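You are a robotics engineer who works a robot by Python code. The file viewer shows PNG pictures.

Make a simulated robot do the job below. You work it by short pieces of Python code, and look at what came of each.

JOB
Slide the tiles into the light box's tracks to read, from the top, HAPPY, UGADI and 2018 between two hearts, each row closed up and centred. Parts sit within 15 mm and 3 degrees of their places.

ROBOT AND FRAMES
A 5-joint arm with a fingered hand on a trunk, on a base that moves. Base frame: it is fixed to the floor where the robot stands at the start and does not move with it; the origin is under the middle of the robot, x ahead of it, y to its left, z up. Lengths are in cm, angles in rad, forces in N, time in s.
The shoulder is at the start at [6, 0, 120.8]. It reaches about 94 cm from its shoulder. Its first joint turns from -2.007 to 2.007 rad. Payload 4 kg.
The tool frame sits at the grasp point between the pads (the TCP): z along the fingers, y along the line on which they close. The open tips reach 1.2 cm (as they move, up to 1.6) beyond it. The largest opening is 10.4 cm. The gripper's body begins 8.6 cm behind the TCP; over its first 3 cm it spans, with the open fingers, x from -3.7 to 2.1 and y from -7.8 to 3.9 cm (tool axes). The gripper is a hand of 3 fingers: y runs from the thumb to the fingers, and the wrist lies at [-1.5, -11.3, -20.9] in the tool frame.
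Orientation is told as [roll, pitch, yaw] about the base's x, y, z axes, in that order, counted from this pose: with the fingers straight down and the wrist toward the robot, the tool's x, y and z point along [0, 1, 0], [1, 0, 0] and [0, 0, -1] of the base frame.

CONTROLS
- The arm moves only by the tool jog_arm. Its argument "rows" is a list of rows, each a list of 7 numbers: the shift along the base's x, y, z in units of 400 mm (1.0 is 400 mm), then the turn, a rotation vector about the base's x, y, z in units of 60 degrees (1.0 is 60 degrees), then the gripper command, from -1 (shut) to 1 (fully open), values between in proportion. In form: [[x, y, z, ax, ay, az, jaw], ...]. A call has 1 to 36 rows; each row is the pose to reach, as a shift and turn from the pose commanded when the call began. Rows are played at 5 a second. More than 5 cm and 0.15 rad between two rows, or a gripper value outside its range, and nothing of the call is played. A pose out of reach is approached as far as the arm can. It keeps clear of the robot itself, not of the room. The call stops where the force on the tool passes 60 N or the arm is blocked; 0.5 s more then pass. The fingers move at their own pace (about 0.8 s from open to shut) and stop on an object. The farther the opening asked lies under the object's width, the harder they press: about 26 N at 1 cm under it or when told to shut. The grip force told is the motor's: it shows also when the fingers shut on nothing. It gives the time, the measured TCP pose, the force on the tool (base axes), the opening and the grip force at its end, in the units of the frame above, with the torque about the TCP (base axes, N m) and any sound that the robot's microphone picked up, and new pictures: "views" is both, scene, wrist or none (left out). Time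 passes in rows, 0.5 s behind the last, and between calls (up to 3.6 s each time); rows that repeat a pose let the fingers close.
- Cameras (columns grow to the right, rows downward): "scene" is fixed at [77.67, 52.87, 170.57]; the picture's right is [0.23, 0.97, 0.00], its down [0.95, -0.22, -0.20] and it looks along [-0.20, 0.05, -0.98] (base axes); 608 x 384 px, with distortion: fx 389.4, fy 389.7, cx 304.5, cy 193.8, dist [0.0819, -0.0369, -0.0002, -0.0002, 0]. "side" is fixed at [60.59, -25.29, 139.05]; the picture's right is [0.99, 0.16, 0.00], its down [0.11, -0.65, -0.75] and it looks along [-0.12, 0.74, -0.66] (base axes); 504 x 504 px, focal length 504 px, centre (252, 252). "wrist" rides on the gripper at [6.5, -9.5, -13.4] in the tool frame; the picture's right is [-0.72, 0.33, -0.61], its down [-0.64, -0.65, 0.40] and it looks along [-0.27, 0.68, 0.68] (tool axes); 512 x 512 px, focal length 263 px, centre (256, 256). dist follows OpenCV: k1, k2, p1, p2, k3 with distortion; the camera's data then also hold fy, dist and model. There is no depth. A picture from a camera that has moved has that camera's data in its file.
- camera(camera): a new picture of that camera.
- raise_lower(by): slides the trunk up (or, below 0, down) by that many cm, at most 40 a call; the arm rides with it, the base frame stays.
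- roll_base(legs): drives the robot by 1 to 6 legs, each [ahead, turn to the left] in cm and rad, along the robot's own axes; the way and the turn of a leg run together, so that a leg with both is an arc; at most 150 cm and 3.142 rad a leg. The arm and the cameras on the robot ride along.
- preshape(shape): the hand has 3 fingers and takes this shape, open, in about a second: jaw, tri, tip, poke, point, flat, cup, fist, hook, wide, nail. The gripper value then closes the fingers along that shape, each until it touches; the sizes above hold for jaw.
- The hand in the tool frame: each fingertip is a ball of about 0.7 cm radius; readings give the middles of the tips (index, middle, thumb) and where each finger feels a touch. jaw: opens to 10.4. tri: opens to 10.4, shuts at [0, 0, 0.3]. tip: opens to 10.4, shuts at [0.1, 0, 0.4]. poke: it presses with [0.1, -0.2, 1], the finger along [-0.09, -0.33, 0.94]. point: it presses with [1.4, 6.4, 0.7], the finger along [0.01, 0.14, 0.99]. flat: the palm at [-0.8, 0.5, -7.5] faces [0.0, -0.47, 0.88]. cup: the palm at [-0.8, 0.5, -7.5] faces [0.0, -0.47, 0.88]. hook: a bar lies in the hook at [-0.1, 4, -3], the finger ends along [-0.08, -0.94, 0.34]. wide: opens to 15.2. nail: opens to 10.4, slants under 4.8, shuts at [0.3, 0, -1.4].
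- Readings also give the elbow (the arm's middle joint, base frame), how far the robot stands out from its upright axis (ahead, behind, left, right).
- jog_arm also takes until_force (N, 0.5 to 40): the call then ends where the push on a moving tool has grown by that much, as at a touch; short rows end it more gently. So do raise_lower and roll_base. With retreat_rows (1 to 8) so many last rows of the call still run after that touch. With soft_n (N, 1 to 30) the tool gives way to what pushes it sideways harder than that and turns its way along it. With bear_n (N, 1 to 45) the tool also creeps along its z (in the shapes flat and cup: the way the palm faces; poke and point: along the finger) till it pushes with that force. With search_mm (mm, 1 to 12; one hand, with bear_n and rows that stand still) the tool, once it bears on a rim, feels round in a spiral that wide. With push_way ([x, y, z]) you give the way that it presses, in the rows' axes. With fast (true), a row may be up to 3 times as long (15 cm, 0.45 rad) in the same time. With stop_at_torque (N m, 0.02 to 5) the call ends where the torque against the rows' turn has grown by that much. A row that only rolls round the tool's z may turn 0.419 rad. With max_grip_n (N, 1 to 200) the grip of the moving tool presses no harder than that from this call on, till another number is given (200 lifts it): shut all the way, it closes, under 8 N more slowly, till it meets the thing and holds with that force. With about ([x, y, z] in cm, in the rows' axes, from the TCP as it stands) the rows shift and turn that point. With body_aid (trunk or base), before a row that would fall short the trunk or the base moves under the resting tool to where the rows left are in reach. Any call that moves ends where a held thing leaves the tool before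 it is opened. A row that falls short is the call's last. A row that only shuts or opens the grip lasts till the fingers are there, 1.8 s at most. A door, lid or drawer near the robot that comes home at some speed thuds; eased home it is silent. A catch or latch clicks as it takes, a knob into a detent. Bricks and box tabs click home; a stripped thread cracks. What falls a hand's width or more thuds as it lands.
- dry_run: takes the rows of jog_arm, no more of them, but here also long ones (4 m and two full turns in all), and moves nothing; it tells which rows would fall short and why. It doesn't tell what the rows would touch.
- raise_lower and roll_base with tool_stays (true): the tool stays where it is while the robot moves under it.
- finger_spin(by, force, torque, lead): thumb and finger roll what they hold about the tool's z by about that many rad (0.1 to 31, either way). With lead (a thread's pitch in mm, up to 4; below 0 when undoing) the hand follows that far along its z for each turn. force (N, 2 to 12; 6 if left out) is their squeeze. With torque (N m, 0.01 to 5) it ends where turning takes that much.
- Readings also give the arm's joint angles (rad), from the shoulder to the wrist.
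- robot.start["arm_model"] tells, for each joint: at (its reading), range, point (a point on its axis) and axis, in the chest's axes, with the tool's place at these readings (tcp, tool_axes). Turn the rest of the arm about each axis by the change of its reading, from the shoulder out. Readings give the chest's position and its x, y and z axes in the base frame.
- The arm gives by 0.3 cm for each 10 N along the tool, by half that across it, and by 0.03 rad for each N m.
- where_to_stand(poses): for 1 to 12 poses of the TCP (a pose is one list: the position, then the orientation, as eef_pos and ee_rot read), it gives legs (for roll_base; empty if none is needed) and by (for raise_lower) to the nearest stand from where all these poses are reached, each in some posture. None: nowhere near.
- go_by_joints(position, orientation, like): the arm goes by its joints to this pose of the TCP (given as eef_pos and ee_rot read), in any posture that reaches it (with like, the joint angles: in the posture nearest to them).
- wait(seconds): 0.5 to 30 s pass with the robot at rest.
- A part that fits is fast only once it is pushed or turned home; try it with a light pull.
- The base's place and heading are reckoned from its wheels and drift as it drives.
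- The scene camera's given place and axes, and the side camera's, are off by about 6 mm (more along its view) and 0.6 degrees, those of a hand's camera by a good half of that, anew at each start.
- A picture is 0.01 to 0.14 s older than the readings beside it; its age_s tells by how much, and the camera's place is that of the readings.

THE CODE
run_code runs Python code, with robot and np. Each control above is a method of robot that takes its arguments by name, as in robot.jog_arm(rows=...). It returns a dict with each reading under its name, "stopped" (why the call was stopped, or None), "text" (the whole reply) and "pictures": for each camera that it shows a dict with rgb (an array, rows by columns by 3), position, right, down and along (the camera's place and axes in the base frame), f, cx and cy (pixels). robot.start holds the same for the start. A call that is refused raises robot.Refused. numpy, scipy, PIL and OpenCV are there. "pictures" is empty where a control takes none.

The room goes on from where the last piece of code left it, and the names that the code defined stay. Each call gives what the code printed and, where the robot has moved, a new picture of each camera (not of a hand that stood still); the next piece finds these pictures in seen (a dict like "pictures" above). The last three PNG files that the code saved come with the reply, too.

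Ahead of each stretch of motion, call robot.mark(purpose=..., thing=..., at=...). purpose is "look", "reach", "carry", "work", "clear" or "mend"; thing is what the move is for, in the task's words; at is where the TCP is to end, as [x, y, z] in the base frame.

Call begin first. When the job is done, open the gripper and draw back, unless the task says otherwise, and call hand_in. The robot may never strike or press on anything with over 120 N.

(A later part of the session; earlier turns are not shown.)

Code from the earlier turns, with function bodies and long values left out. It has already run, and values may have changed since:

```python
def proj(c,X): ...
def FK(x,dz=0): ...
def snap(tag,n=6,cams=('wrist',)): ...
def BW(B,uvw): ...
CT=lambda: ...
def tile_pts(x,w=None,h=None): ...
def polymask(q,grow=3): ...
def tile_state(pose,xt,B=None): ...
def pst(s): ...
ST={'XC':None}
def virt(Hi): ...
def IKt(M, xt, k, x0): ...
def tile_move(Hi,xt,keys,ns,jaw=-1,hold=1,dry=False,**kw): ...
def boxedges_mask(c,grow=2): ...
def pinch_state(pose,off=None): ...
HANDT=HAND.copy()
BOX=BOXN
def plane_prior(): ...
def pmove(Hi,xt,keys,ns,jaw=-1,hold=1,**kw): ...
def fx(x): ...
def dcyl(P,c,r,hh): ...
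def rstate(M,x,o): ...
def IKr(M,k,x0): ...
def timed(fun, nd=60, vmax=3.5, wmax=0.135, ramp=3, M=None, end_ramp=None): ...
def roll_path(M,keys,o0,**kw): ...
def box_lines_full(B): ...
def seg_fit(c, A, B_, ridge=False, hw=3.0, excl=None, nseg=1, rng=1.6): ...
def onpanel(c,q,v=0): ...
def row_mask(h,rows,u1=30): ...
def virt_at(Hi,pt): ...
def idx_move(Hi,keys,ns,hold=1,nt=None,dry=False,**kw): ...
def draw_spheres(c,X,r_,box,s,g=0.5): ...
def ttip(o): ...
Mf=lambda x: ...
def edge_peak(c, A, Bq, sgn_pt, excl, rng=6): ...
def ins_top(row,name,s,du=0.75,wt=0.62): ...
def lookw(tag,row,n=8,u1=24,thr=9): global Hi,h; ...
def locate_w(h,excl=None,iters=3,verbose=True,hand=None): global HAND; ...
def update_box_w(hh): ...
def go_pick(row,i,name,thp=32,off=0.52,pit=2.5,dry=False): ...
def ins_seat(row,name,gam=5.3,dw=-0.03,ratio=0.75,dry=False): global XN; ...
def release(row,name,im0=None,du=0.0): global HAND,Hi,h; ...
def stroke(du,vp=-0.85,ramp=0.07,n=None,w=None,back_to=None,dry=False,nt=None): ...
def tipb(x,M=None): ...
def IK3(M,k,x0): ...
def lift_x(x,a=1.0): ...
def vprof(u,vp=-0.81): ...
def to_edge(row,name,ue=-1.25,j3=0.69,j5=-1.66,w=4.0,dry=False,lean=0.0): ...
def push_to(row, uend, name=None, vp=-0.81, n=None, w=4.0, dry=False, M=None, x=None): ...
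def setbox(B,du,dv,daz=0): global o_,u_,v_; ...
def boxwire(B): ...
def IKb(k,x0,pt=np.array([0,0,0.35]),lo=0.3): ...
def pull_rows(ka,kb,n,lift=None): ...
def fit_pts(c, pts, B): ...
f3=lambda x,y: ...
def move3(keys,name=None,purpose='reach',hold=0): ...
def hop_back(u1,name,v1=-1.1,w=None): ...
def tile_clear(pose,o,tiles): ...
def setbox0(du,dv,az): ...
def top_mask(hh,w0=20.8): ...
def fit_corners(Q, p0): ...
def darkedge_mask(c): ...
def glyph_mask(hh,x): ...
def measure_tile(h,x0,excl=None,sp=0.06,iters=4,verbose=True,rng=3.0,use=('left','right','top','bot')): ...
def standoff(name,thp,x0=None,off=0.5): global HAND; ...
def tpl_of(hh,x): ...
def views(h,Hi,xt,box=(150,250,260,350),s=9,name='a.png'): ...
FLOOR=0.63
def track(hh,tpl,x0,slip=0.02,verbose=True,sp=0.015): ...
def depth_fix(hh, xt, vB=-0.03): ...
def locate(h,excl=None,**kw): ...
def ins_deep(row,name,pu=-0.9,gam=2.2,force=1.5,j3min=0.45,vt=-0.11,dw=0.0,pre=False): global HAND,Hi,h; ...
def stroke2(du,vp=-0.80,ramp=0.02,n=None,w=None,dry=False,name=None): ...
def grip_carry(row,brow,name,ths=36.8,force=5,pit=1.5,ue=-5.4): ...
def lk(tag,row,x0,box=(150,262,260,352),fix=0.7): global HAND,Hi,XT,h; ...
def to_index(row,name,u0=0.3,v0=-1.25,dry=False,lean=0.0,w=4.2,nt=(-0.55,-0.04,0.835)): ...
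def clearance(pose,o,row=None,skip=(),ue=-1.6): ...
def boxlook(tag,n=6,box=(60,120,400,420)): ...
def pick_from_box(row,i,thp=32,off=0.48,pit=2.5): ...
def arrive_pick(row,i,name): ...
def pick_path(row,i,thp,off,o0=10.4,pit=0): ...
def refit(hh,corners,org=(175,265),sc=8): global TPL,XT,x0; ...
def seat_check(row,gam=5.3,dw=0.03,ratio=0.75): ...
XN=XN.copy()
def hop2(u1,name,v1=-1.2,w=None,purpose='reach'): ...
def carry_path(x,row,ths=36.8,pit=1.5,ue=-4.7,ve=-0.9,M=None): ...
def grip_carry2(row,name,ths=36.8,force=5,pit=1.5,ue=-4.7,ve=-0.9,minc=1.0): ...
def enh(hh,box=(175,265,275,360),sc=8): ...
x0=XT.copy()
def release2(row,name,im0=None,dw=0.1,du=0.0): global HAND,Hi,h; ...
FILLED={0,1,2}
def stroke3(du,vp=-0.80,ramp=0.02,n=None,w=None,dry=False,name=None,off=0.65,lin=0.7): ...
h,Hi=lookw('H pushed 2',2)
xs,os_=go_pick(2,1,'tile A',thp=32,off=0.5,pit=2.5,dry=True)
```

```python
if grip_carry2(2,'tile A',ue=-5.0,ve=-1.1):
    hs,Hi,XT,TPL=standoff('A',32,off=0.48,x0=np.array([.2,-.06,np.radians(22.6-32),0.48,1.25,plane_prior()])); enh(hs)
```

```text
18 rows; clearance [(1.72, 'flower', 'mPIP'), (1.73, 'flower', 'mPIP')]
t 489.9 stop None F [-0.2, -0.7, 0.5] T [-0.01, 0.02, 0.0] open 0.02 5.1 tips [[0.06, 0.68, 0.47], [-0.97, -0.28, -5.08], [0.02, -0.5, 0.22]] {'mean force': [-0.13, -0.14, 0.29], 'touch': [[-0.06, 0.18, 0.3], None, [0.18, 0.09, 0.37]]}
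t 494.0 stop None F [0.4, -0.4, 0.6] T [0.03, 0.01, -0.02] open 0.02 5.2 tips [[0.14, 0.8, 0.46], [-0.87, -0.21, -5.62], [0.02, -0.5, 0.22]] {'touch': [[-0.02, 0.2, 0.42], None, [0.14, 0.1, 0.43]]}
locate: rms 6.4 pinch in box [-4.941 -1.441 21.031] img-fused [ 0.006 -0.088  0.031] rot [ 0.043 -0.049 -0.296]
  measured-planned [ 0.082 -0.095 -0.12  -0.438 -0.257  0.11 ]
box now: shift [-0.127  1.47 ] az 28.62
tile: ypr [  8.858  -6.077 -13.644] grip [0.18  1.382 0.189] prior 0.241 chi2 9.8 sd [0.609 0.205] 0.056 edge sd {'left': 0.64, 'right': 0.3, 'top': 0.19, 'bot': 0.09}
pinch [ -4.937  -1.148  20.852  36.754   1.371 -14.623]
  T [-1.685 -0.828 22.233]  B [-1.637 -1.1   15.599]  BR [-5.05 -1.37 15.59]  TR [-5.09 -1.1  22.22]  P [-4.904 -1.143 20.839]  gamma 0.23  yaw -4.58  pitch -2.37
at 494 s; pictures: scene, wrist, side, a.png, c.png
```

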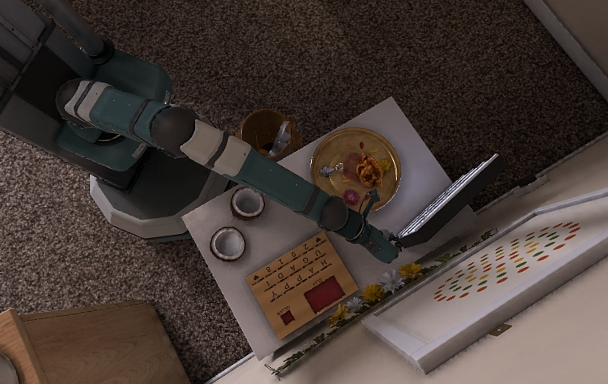

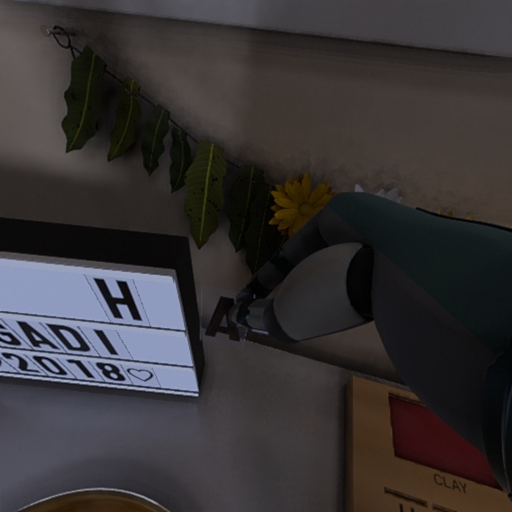

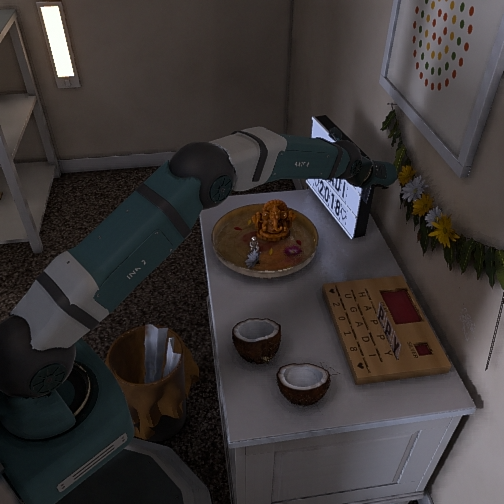

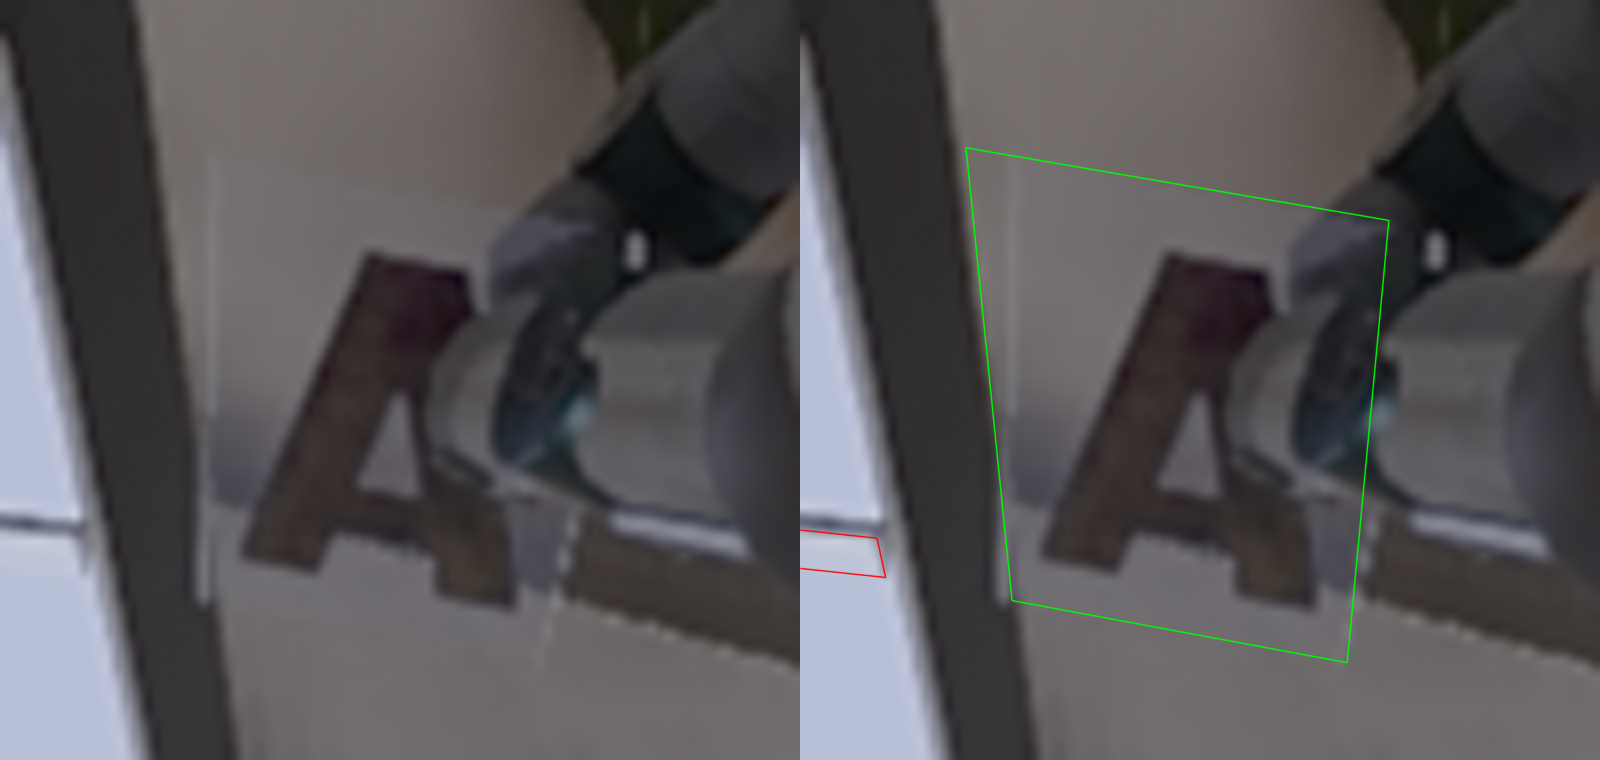

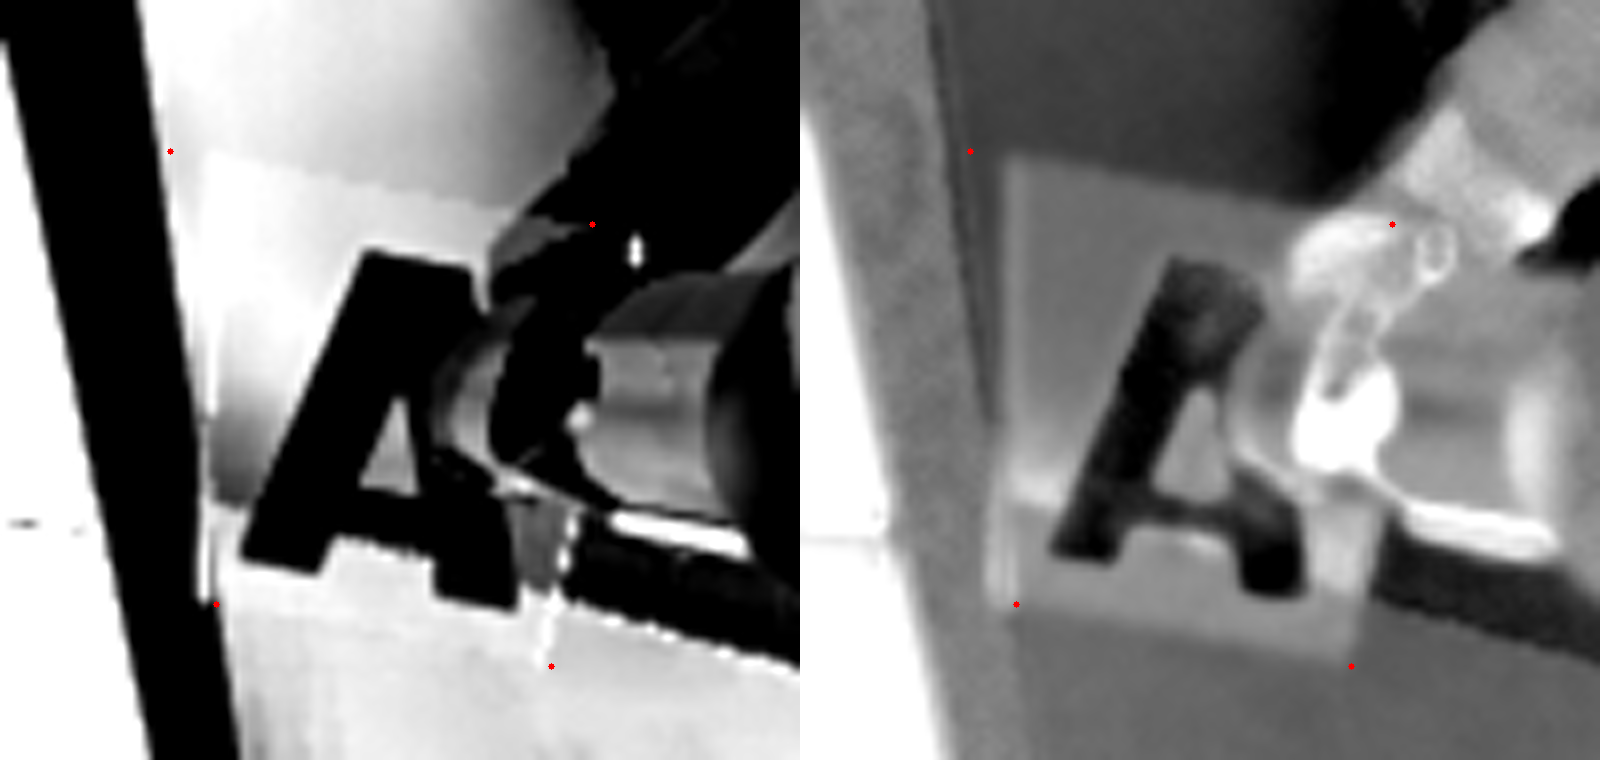

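```python
def refit2(hh,corners,org=(175,265),sc=8):
    global XT,TPL,x0
    Q=np.array(corners,float)/sc+np.array(org)-0.5; p0=plane_prior(); x0=np.array([.2,-.07,-.16,0.5,1.2,p0])
    xi,r=fit_corners(Q,p0); print('corners',np.degrees(xi[:3]),xi[3:],r); pst(tile_state(Hi,xi)); xc=xi.copy(); xi[5]=p0
    x,E=measure_tile(hh,xi,boxedges_mask(hh['wi'],2),sp=0.06,rng=1.0,iters=3); pst(tile_state(Hi,x))
    x=0.5*(x+xc); hh['xt']=x; hh['E']=E; pst(tile_state(Hi,x)); views(hh,Hi,x,(175,265,275,360),8); XT=x; TPL=tpl_of(hh,x)
refit2(hs,[(213,158),(203,602),(542,665),(640,236)])
```

```text
corners [11.422 -6.493 -9.216] [0.473 1.291 0.238] [ 0.032 -0.206  0.159  0.267 -0.145 -0.247 -0.039  0.168 -0.067]
  T [-2.064 -0.938 22.354]  B [-1.538 -1.17  15.739]  BR [-4.94 -1.3  15.47]  TR [-5.47 -1.07 22.09]  P [-4.897 -1.094 20.838]  gamma 4.47  yaw -2.15  pitch -2.17
tile: ypr [  8.451  -6.054 -14.057] grip [0.166 1.35  0.21 ] prior 0.241 chi2 10.3 sd [0.453 0.181] 0.051 edge sd {'left': 0.28, 'right': 0.27, 'top': 0.13, 'bot': 0.08}
  T [-1.667 -0.784 22.177]  B [-1.661 -1.068 15.543]  BR [-5.07 -1.36 15.55]  TR [-5.07 -1.08 22.19]  P [-4.907 -1.123 20.838]  gamma -0.16  yaw -4.96  pitch -2.45
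  T [-1.864 -0.866 22.273]  B [-1.597 -1.117 15.643]  BR [-5.01 -1.33 15.51]  TR [-5.27 -1.08 22.14]  P [-4.903 -1.108 20.838]  gamma 2.16  yaw -3.56  pitch -2.31
at 494 s; pictures: a.png
```

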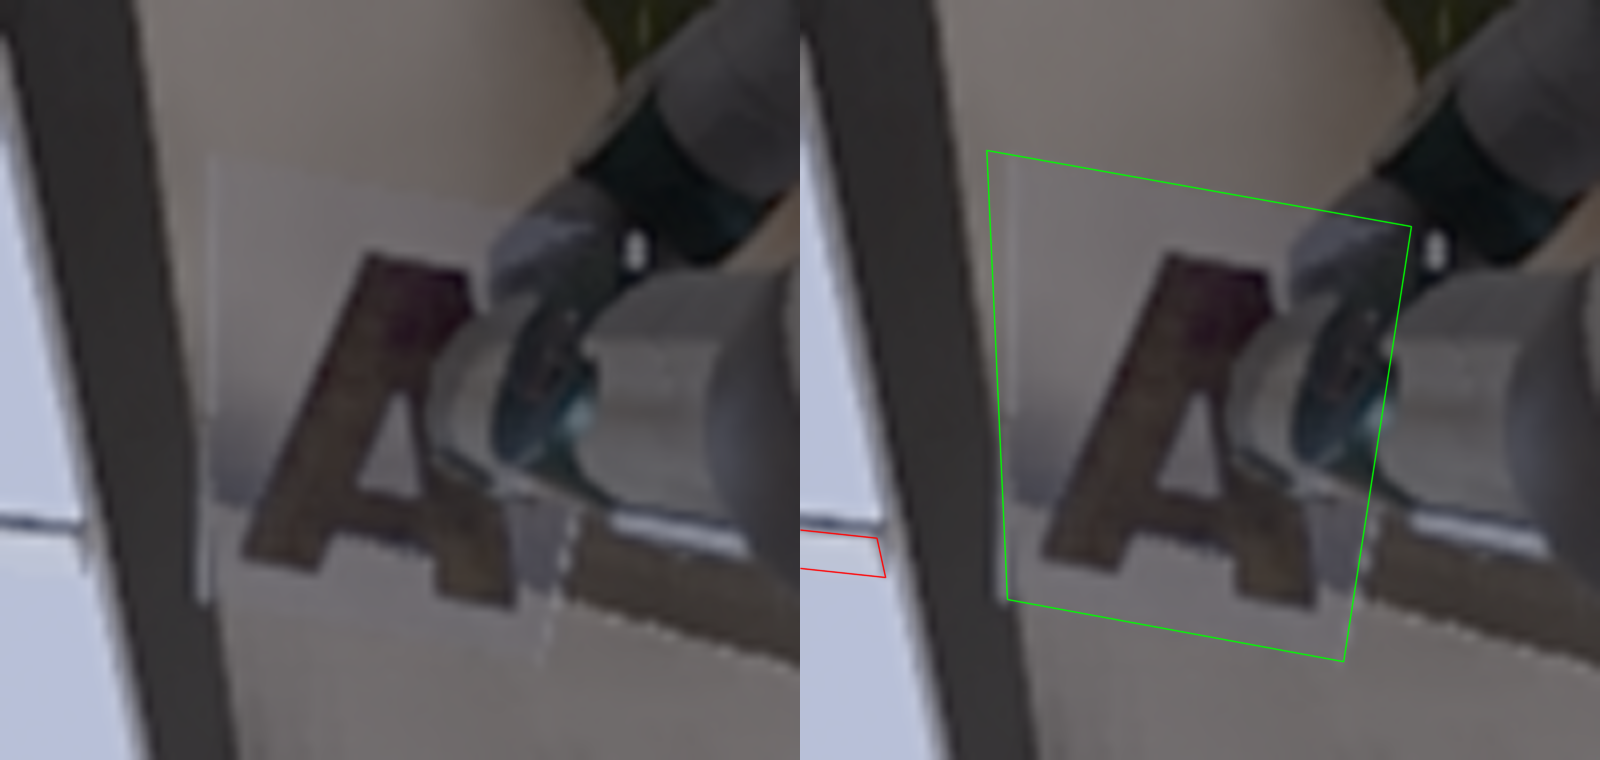

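```python
def refit3(hh,corners,org=(175,265),sc=8):
    global XT,TPL,x0
    Q=np.array(corners,float)/sc+np.array(org)-0.5; p0=plane_prior(); x0=np.array([.2,-.07,-.16,0.5,1.2,p0])
    x,r=fit_corners(Q,p0); print('corners',np.degrees(x[:3]),x[3:],r)
    hh['xt']=x; pst(tile_state(Hi,x)); views(hh,Hi,x,(175,265,275,360),8); XT=x; TPL=tpl_of(hh,x)
refit3(hs,[(213,158),(203,602),(542,665),(640,236)]); seat_check(2)
```

```text
corners [11.422 -6.493 -9.216] [0.473 1.291 0.238] [ 0.032 -0.206  0.159  0.267 -0.145 -0.247 -0.039  0.168 -0.067]
  T [-2.064 -0.938 22.354]  B [-1.538 -1.17  15.739]  BR [-4.94 -1.3  15.47]  TR [-5.47 -1.07 22.09]  P [-4.897 -1.094 20.838]  gamma 4.47  yaw -2.15  pitch -2.17
[0.027 1.046 0.944 0.201 0.869] yaw -0.7513172485508951 pn 0.5633870243930219 [ -3.172  -0.23   20.015  38.142   3.782 -13.507] [(2.15, 'flower', 'mPIP'), (2.4, 'panel', 'ttip'), (2.48, 'leaves', 'mPIP'), (2.68, 'lips', 'ttip')]
at 494 s; pictures: a.png
```

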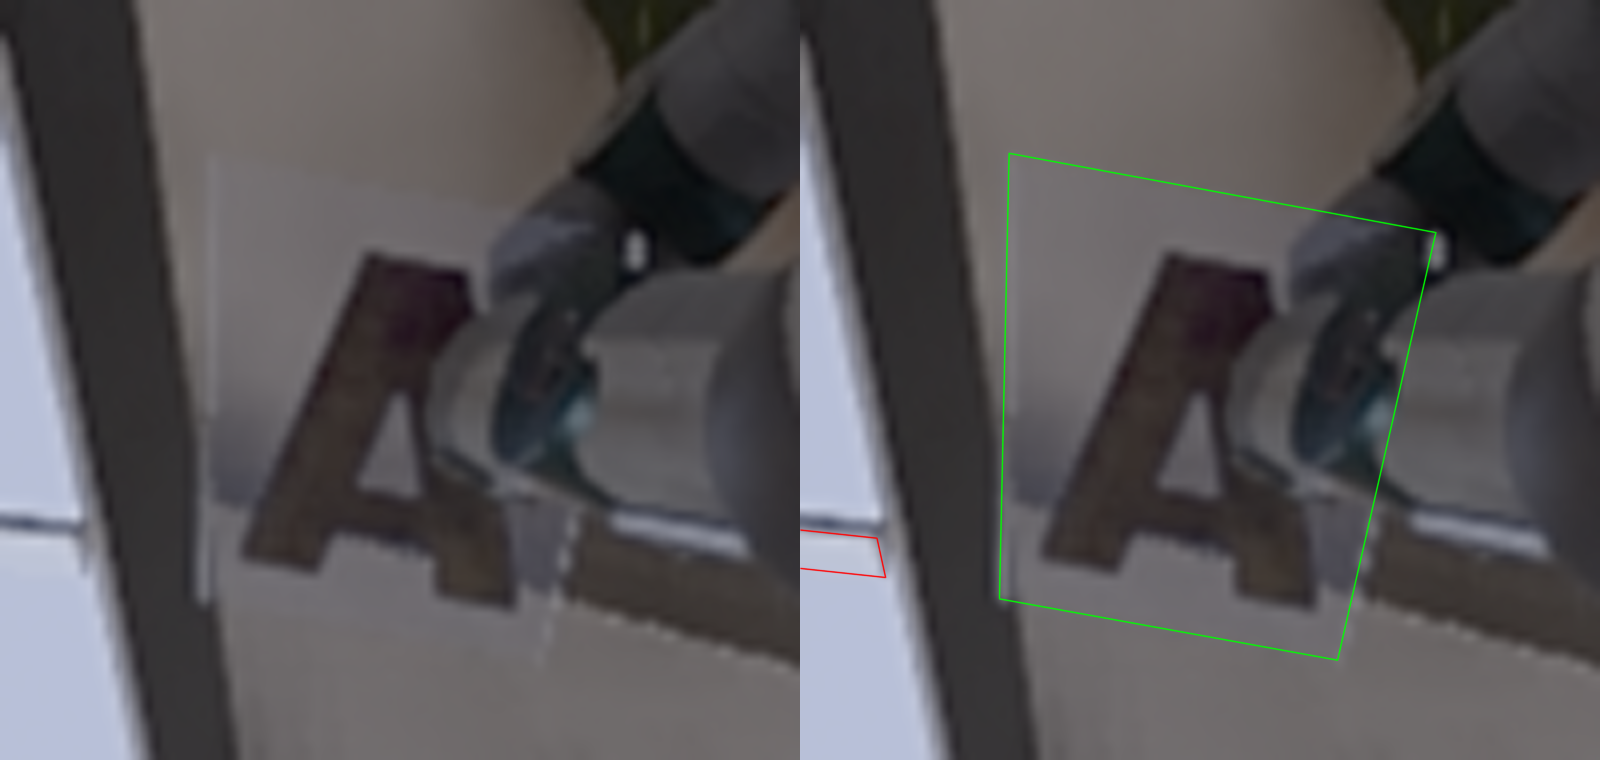

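```python
s=ins_seat(2,'A',dw=0.0)
```

```text
natural yaw -0.8 pitch 0.6, press to B.v 0.03 hand [ 38.142   3.782 -13.507] j3 0.9442102596901609
t 496.1 stop None F [-0.3, 0.3, -0.6] T [0.04, -0.02, 0.02] open 0.02 5.0 tips [[0.14, 0.8, 0.46], [-0.87, -0.21, -5.62], [0.08, -0.47, 0.28]] {'touch': [[0.1, 0.17, 0.31], None, [0.05, 0.08, 0.33]]}
planned:
  T [-0.282 -0.035 21.591]  B [ 0.33  0.03 14.98]  BR [-3.08 -0.02 14.66]  TR [-3.69 -0.08 21.28]  P [-3.097 -0.062 20.033]  gamma 5.3  yaw -0.77  pitch 0.49
locate: rms 5.4 pinch in box [-3.186 -0.355 20.193] img-fused [-0.024 -0.219  0.033] rot [ 0.053 -0.08   0.006]
track: ypr [  6.722  -4.481 -12.817] grip [0.437 1.298 0.235] n 109 / 134 rms px 0.20 [('left', 5, [-0.4, -0.5]), ('right', 0, [-0.5, -0.5]), ('top', 0, [0.3, 0.1]), ('top', 5, [-0.1, 0.1]), ('bot', 0, [0.0, 0.0]), ('bot', 5, [-0.1, 0.1])]
  deflection -0.34, ray shift for flush -0.94
  T [-0.254  0.265  7.113]  B [-0.001  0.448  0.481]  P [-3.169 -0.008  5.695]  gamma 2.34  yaw -5.94  pitch 1.34
  natural:
  T [-0.337  0.027  7.255]  B [0.288 0.107 0.645]  P [-3.148 -0.004  5.692]  gamma 5.41  yaw -0.9  pitch 0.6
  wb0 0.481 natural 0.618 F [ 0.407 -0.12  -0.6  ] hand [ 38.273   3.871 -13.677]
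at 496 s; pictures: scene, wrist, side, a.png
```

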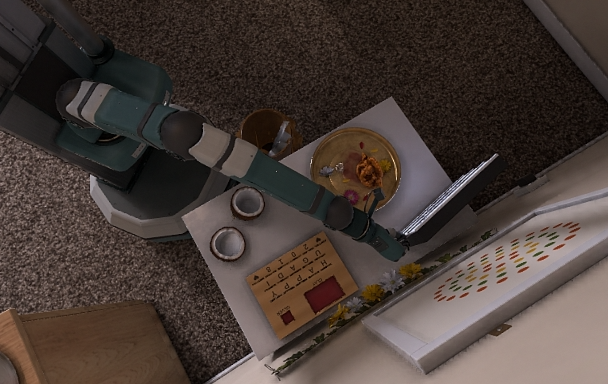

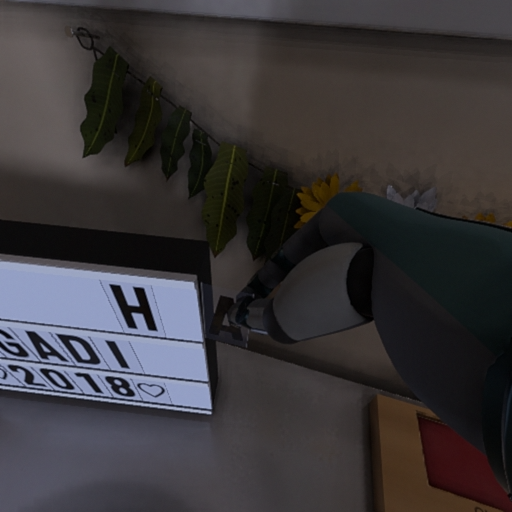

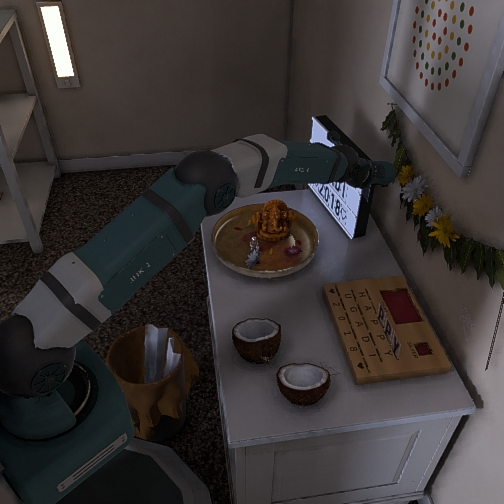

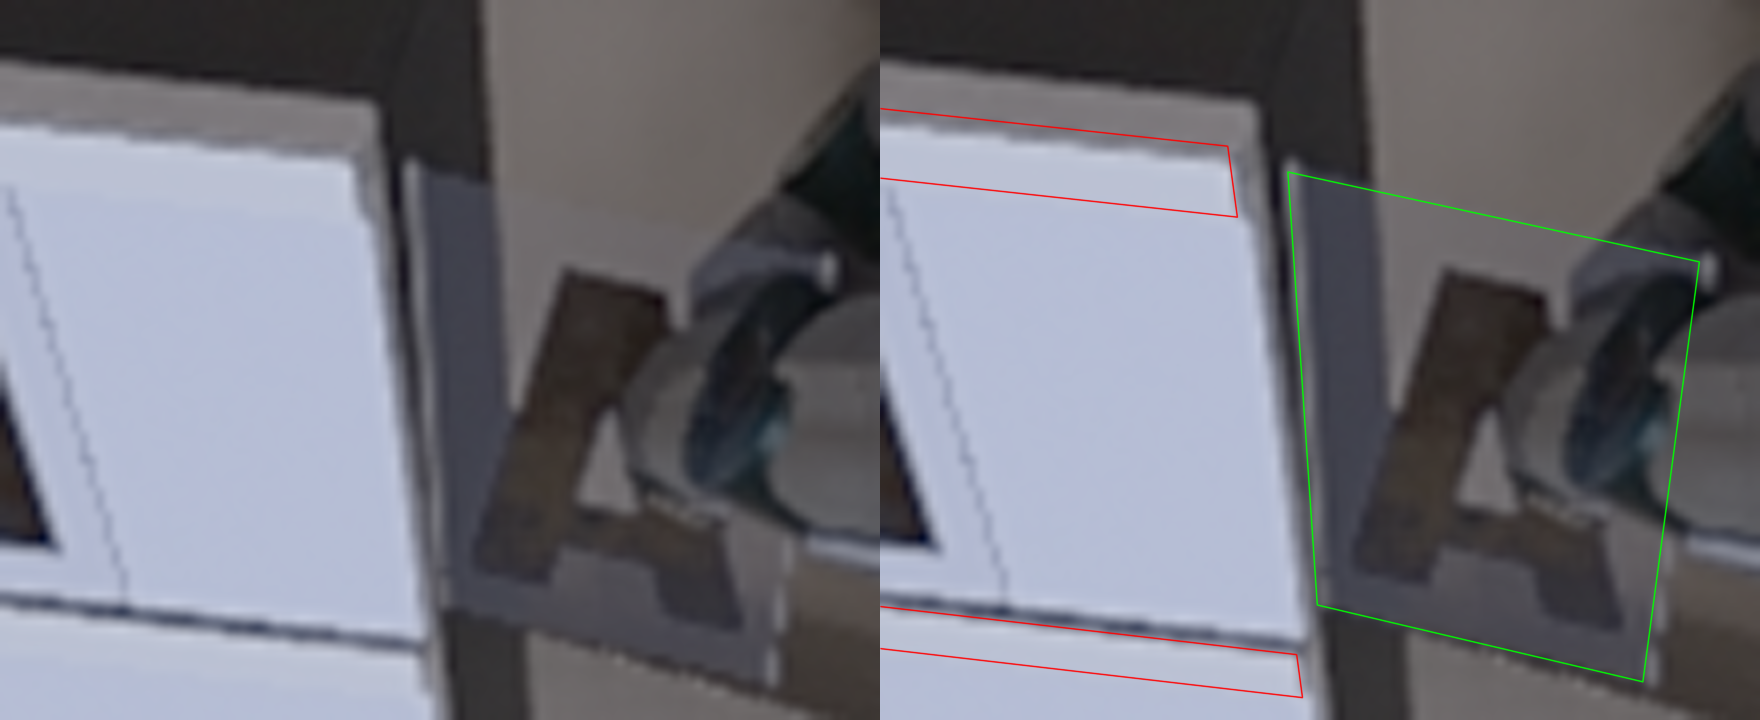

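```python
robot.mark(purpose='mend',thing='tile A',at=[float(v) for v in BW(BOX,(-4.0,-0.6,20.5))])
P=s['P']; pmove(Hi,XN,[(P[0]-0.55,P[1]-0.1,P[2]+0.1,None,None),(P[0]-0.85,P[1]-0.6,P[2]+0.5,None,None)],[2,2])
HAND=HANDT; hh=snap('A backed off',16); Hi=locate(hh,polymask(proj(CT(),tile_pts(XN)[0]),6)|row_mask(hh,FILLED)); h=hh
XT=track(hh,TPL,0.5*(XN+XT)); pst(tile_state(Hi,XT)); pst(tile_state(Hi,XN)); views(hh,Hi,XT,(175,265,275,360),8); enh(hh)
```

```text
t 497.2 stop None F [0.6, -0.1, 0.2] T [-0.01, 0.02, -0.01] open 0.02 4.8 tips [[0.14, 0.8, 0.46], [-0.87, -0.21, -5.62], [0.08, -0.47, 0.28]] {'touch': [[0.07, 0.16, 0.34], None, [0.08, 0.1, 0.33]]}
planned P: [ -4.019  -0.608  20.515  38.273   3.871 -14.056]
locate: rms 5.1 pinch in box [-4.032 -1.084 20.699] img-fused [-0.075 -0.236  0.029] rot [ 0.052 -0.079 -0.005]
track: ypr [ 6.62  -4.363 -9.204] grip [0.436 1.296 0.236] n 112 / 134 rms px 0.17 [('left', 5, [-0.4, -0.4]), ('right', 0, [-0.6, -0.6]), ('top', 0, [0.1, 0.0]), ('bot', 0, [-0.5, -0.2])]
  T [-1.188 -0.463 22.12 ]  B [-0.529 -0.202 15.518]  BR [-3.91 -0.57 15.17]  TR [-4.57 -0.83 21.77]  P [-4.01  -0.733 20.525]  gamma 5.9  yaw -6.17  pitch 1.62
  T [-1.175 -0.692 22.081]  B [-0.56  -0.588 15.47 ]  BR [-3.96 -0.66 15.15]  TR [-4.58 -0.76 21.76]  P [-3.989 -0.73  20.521]  gamma 5.33  yaw -1.13  pitch 0.79
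at 497 s; pictures: scene, wrist, side, a.png, c.png
```

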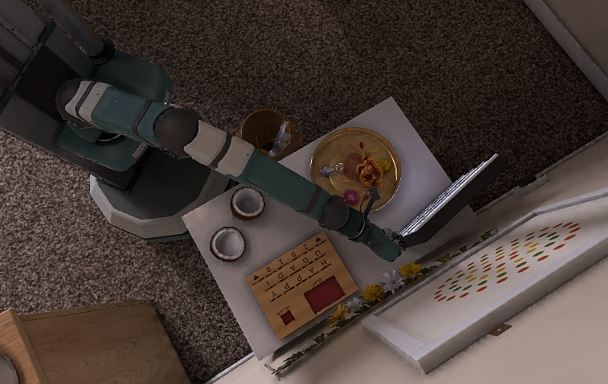

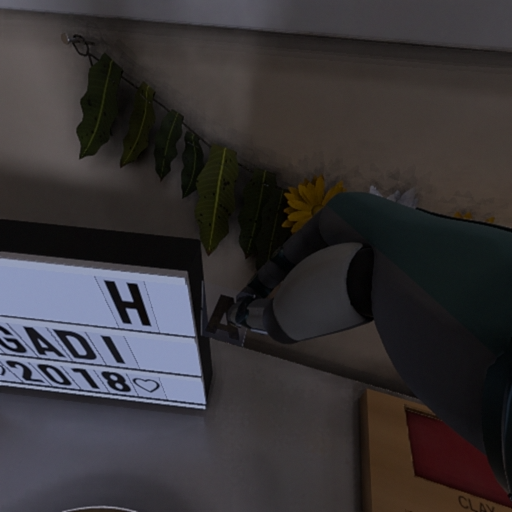

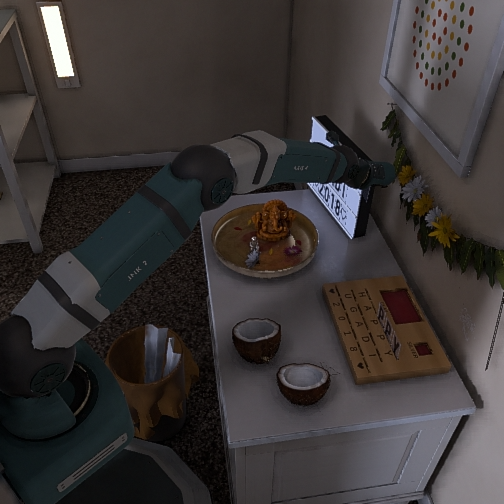

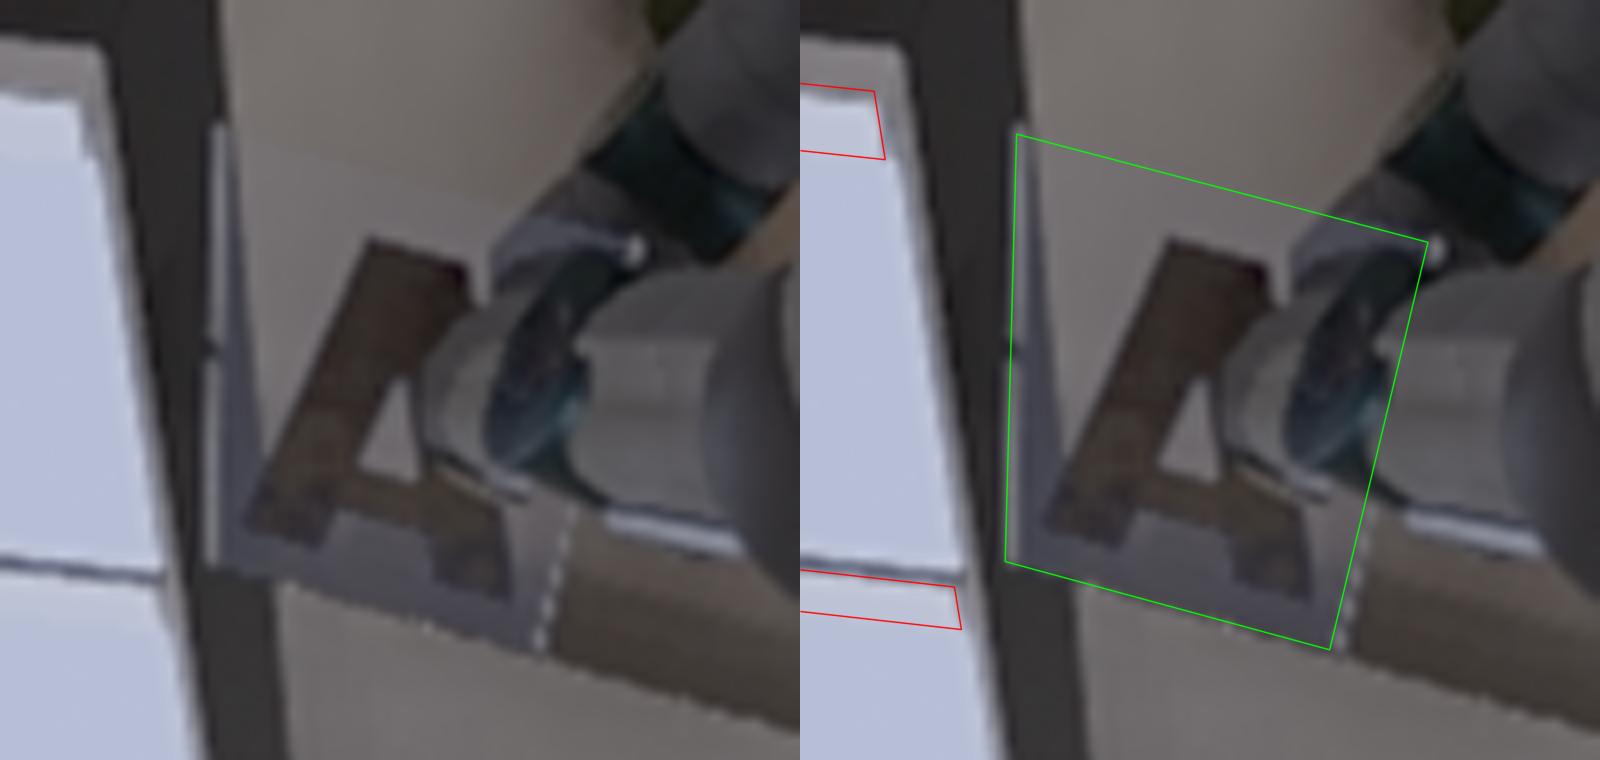

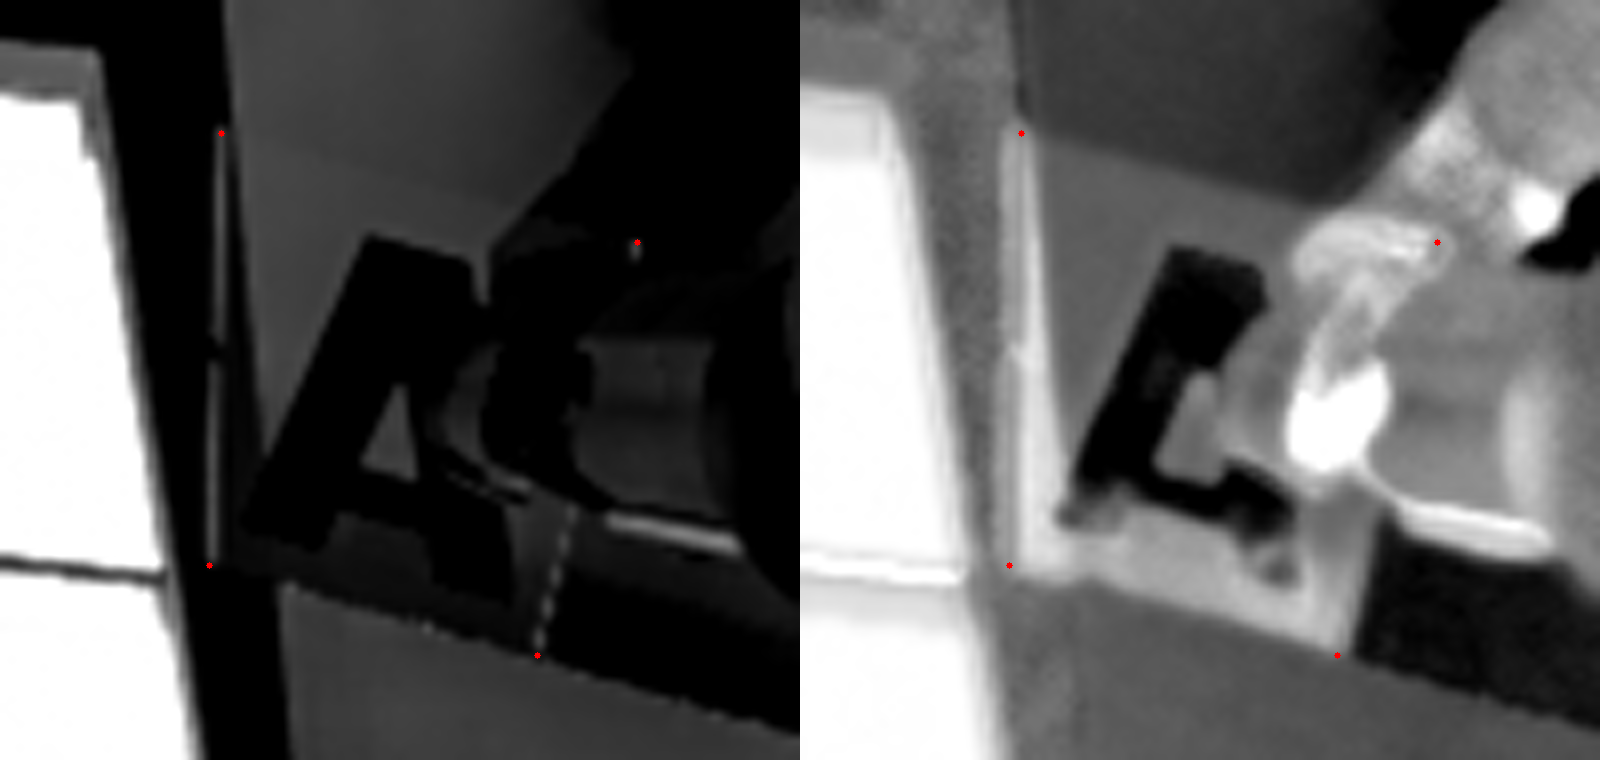

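```python
def ins_seat(row,name,gam=5.3,dw=-0.03,ratio=0.75,dry=False,mg=0.22):
    global XN
    XN=XT.copy(); z=7.16*row+FLOOR; M=virt(Hi); pn=0
    for it in range(6):
        x=IKt(M,XN,np.array([0.3,-0.1,z,-0.1-6.6*np.radians(pn),gam]),ST['XC']); s=tile_state(M(x),XN); pn=0.4*pn+0.6*max(0,-ratio*s['yaw'])
    dT=-6.6*np.radians(pn); vb=max(0.03,-0.075+s['B'][1]-s['P'][1]); print('natural yaw %.1f pitch %.1f, press to B.v %.2f'%(s['yaw'],pn,vb),'hand',pinch_state(M(x))[3:],'j3',x[2],clearance(M(x),0)[0])
    keys=[(-0.45,-0.36-mg,z+0.55,-0.36-mg+dT,gam),(0.26,-0.25-mg,z+0.46,-0.25-mg+dT,gam),(0.32,vb,z+0.4,vb+dT,gam),(0.33,vb,z+0.03+dw,vb+dT,gam)]
    tile_move(Hi,XN,keys,[3 if tile_state(Hi,XN)['B'][0]<-1 else 2,2,3,2],dry=dry)
    if not dry: return lk(name+' seated',row,np.r_[XN[0]-np.radians(min(0,s['yaw']))*0.9,XN[1]-np.radians(pn)*1.2,XN[2:]])
ins_seat(2,'A',dw=0.02,dry=True)
```

```text
natural yaw -4.6 pitch 3.5, press to B.v 0.49 hand [ 37.827   5.535 -12.471] j3 0.9859667071500252 (2.44, 'panel', 'itip')
  T [-1.03  -0.98  22.103]  B [-0.45 -0.58 15.5 ]  BR [-3.84 -0.88 15.18]  TR [-4.42 -1.28 21.79]  P [-3.877 -1.161 20.539]  gamma 5.3  yaw -4.98  pitch 2.99
[0.03  0.991 1.041 0.144 0.844] [15.695 38.133  5.43 ]
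  T [-0.322 -0.87  22.012]  B [ 0.26 -0.47 15.41]  BR [-3.13 -0.74 15.09]  TR [-3.72 -1.14 21.7 ]  P [-3.171 -1.029 20.448]  gamma 5.3  yaw -4.55  pitch 3.03
[0.022 1.008 1.011 0.156 0.843] [16.114 38.139  5.469]
  T [-0.261  0.088 21.952]  B [ 0.32   0.488 15.35 ]  BR [-3.07  0.2  15.03]  TR [-3.65 -0.2  21.64]  P [-3.109 -0.083 20.388]  gamma 5.3  yaw -4.79  pitch 3.01
[0.026 1.044 0.943 0.188 0.844] [15.881 38.136  5.447]
  T [-0.251  0.088 21.602]  B [ 0.33   0.488 15.   ]  BR [-3.06  0.2  14.68]  TR [-3.64 -0.2  21.29]  P [-3.099 -0.083 20.038]  gamma 5.3  yaw -4.78  pitch 3.01
[0.026 1.049 0.944 0.182 0.844] [15.887 38.136  5.448]
every row is in reach
fingertips at the last pose, as now bent (base frame): [[73.4, 81.3, 71.0], [73.4, 76.6, 75.1], [72.3, 80.9, 71.0]]
at 497 s; pictures: scene, wrist, side
```

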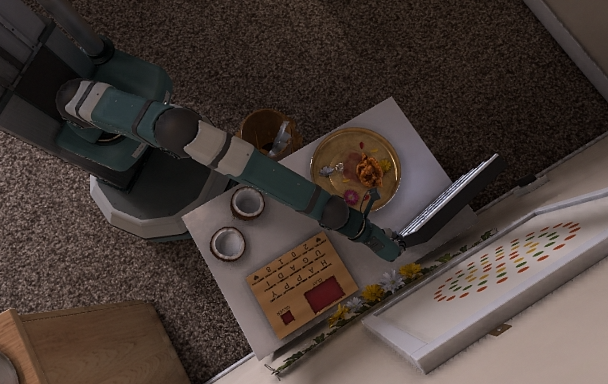

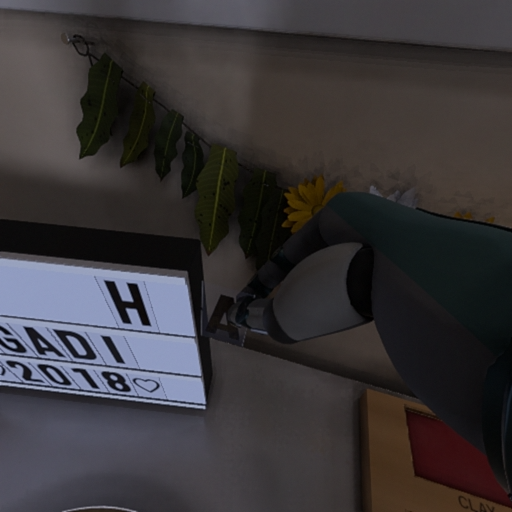

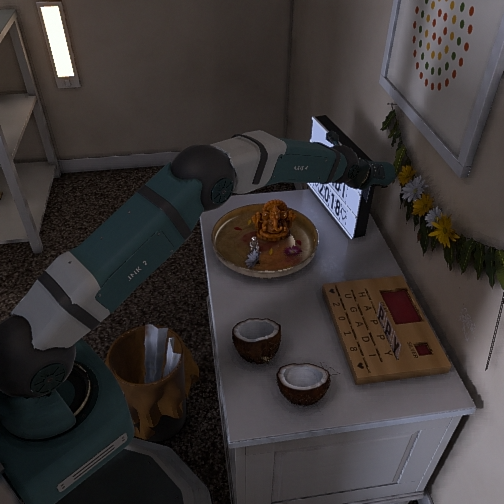

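```python
robot.mark(purpose='carry',thing='tile A',at=[float(v) for v in BW(BOX,(-1.1,-0.3,20.8))])
s=ins_seat(2,'A',dw=0.02)
```

```text
natural yaw -4.6 pitch 3.5, press to B.v 0.49 hand [ 37.827   5.535 -12.471] j3 0.9859667071500252 (2.44, 'panel', 'itip')
t 499.4 stop None F [-0.3, -0.5, -0.3] T [0.01, 0.03, 0.0] open 0.02 5.0 tips [[0.14, 0.8, 0.46], [-0.87, -0.21, -5.62], [0.08, -0.47, 0.28]] {'touch': [[0.15, 0.16, 0.26], None, [0.03, 0.12, 0.44]]}
planned:
  T [-0.251  0.088 21.602]  B [ 0.33   0.488 15.   ]  BR [-3.06  0.2  14.68]  TR [-3.64 -0.2  21.29]  P [-3.099 -0.083 20.038]  gamma 5.3  yaw -4.78  pitch 3.01
locate: rms 5.4 pinch in box [-3.075 -0.425 20.238] img-fused [ 0.061 -0.212  0.04 ] rot [ 0.036 -0.057  0.035]
track: ypr [ 8.825 -7.886 -7.959] grip [0.443 1.292 0.235] n 99 / 134 rms px 0.21 [('left', 1, [-0.6, -0.5]), ('left', 5, [-0.0, -0.5]), ('right', 0, [-0.5, -0.5]), ('top', 0, [0.1, 0.1]), ('top', 5, [0.0, 0.1]), ('bot', 0, [-0.4, -0.0]), ('bot', 5, [0.4, 0.2])]
  deflection 0.43, ray shift for flush -0.16
  T [-0.247 -0.035  7.435]  B [ 0.464 -0.005  0.833]  P [-3.066 -0.132  5.832]  gamma 6.15  yaw -1.98  pitch 0.05
  natural:
  T [-0.228  0.037  7.403]  B [0.344 0.425 0.799]  P [-3.078 -0.132  5.844]  gamma 5.21  yaw -4.7  pitch 2.92
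  wb0 0.783 natural 0.768 F [-0.295 -0.503 -0.3  ] hand [ 37.723   5.446 -12.519]
at 499 s; pictures: scene, wrist, side, a.png
```

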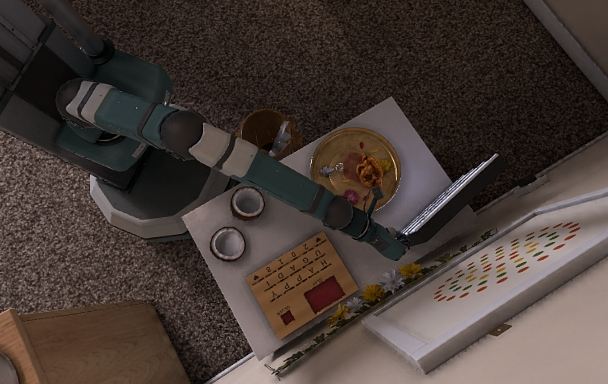

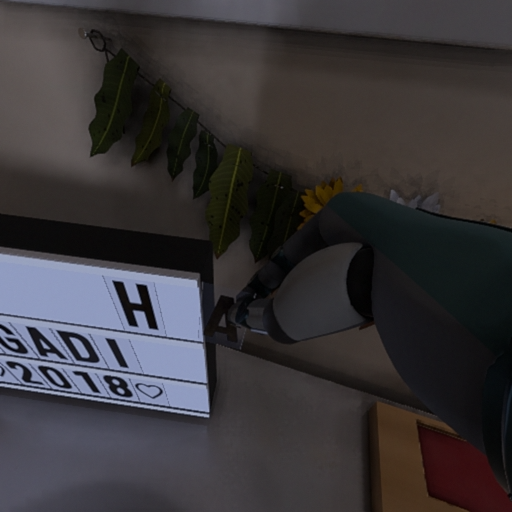

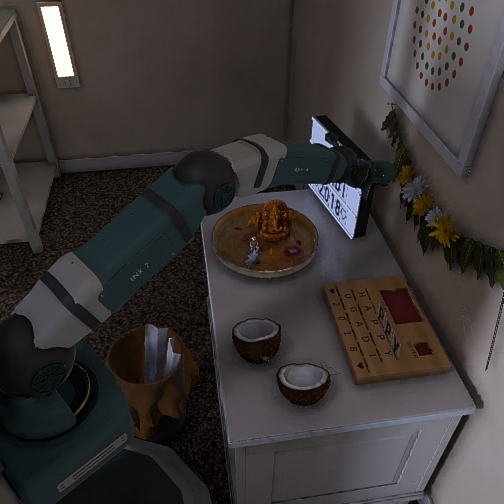

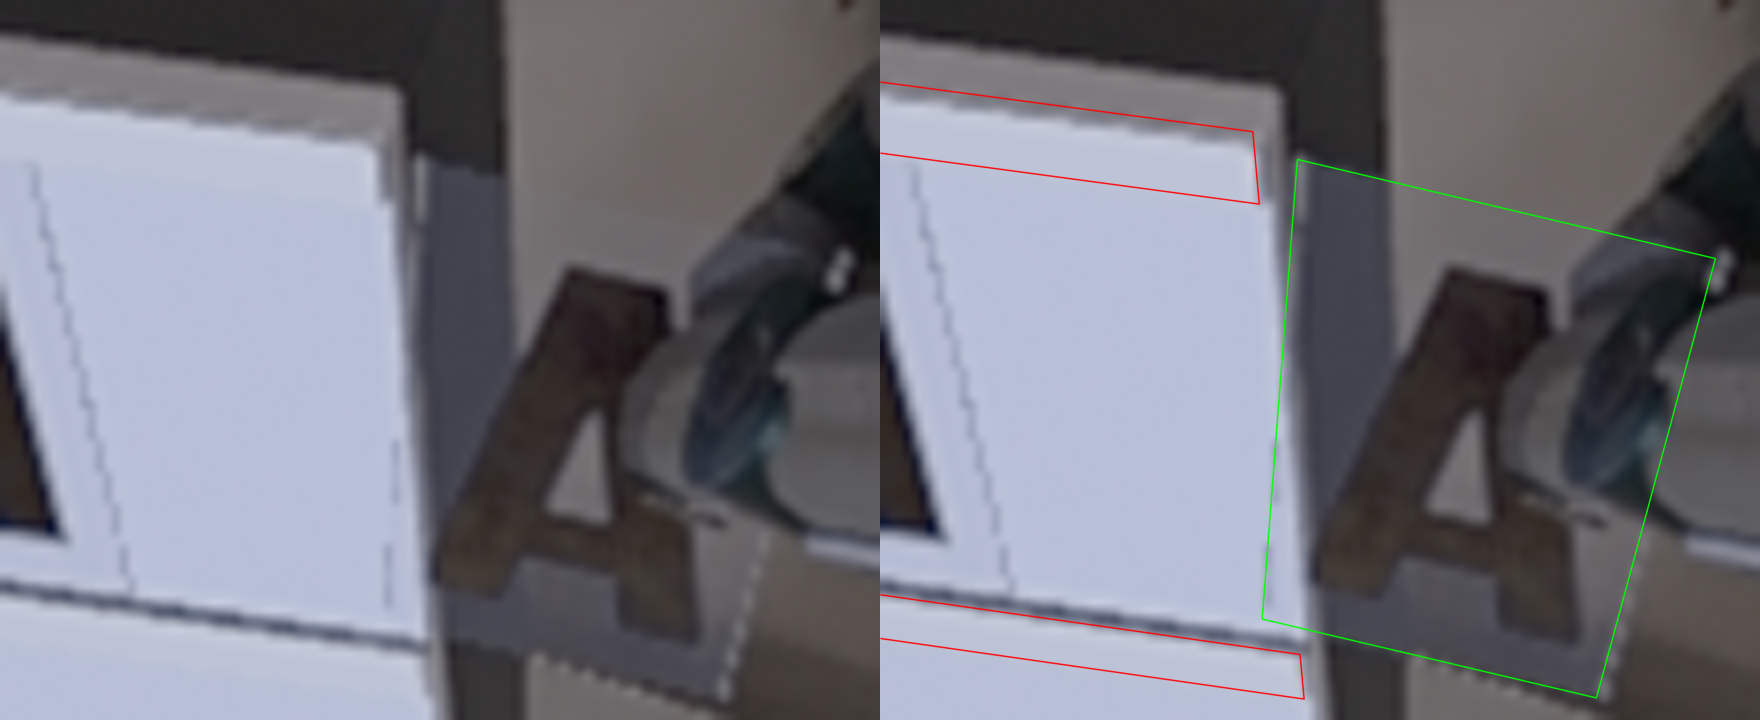

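```python
s=ins_top(2,'A',s,wt=0.65)
```

```text
t 500.7 stop None F [-0.4, 0.4, 0.6] T [-0.03, 0.01, 0.0] open 0.02 5.3 tips [[0.14, 0.8, 0.46], [-0.87, -0.21, -5.62], [0.08, -0.47, 0.28]] {'touch': [[0.03, 0.25, 0.29], None, [0.1, 0.11, 0.31]]}
planned P: [ -2.316  -0.132  20.067  37.723   5.446 -12.046]
locate: rms 5.2 pinch in box [-2.364 -0.354 20.193] img-fused [-0.026 -0.217  0.036] rot [ 0.05  -0.075  0.002]
track: ypr [  9.293  -7.833 -10.795] grip [0.438 1.295 0.238] n 79 / 134 rms px 0.24 [('left', 1, [-0.8, -1.1]), ('right', 0, [-0.4, -0.3]), ('top', 0, [0.2, -0.1]), ('top', 5, [0.1, -0.0]), ('bot', 0, [-0.5, -0.0]), ('bot', 5, [0.6, 0.1])]
  deflection 0.45, ray shift for flush -0.23
  T [ 0.533 -0.02   7.295]  B [0.928 0.005 0.667]  P [-2.366 -0.081  5.825]  gamma 3.41  yaw -1.26  pitch 0.14
  natural:
  T [0.467 0.073 7.404]  B [1.06  0.451 0.801]  P [-2.38  -0.084  5.836]  gamma 5.37  yaw -4.42  pitch 2.84
  wb0 0.611 natural 0.701 F [ 0.543 -0.16   0.6  ] hand [ 37.874   5.346 -12.246]
at 501 s; pictures: scene, wrist, side, a.png
```

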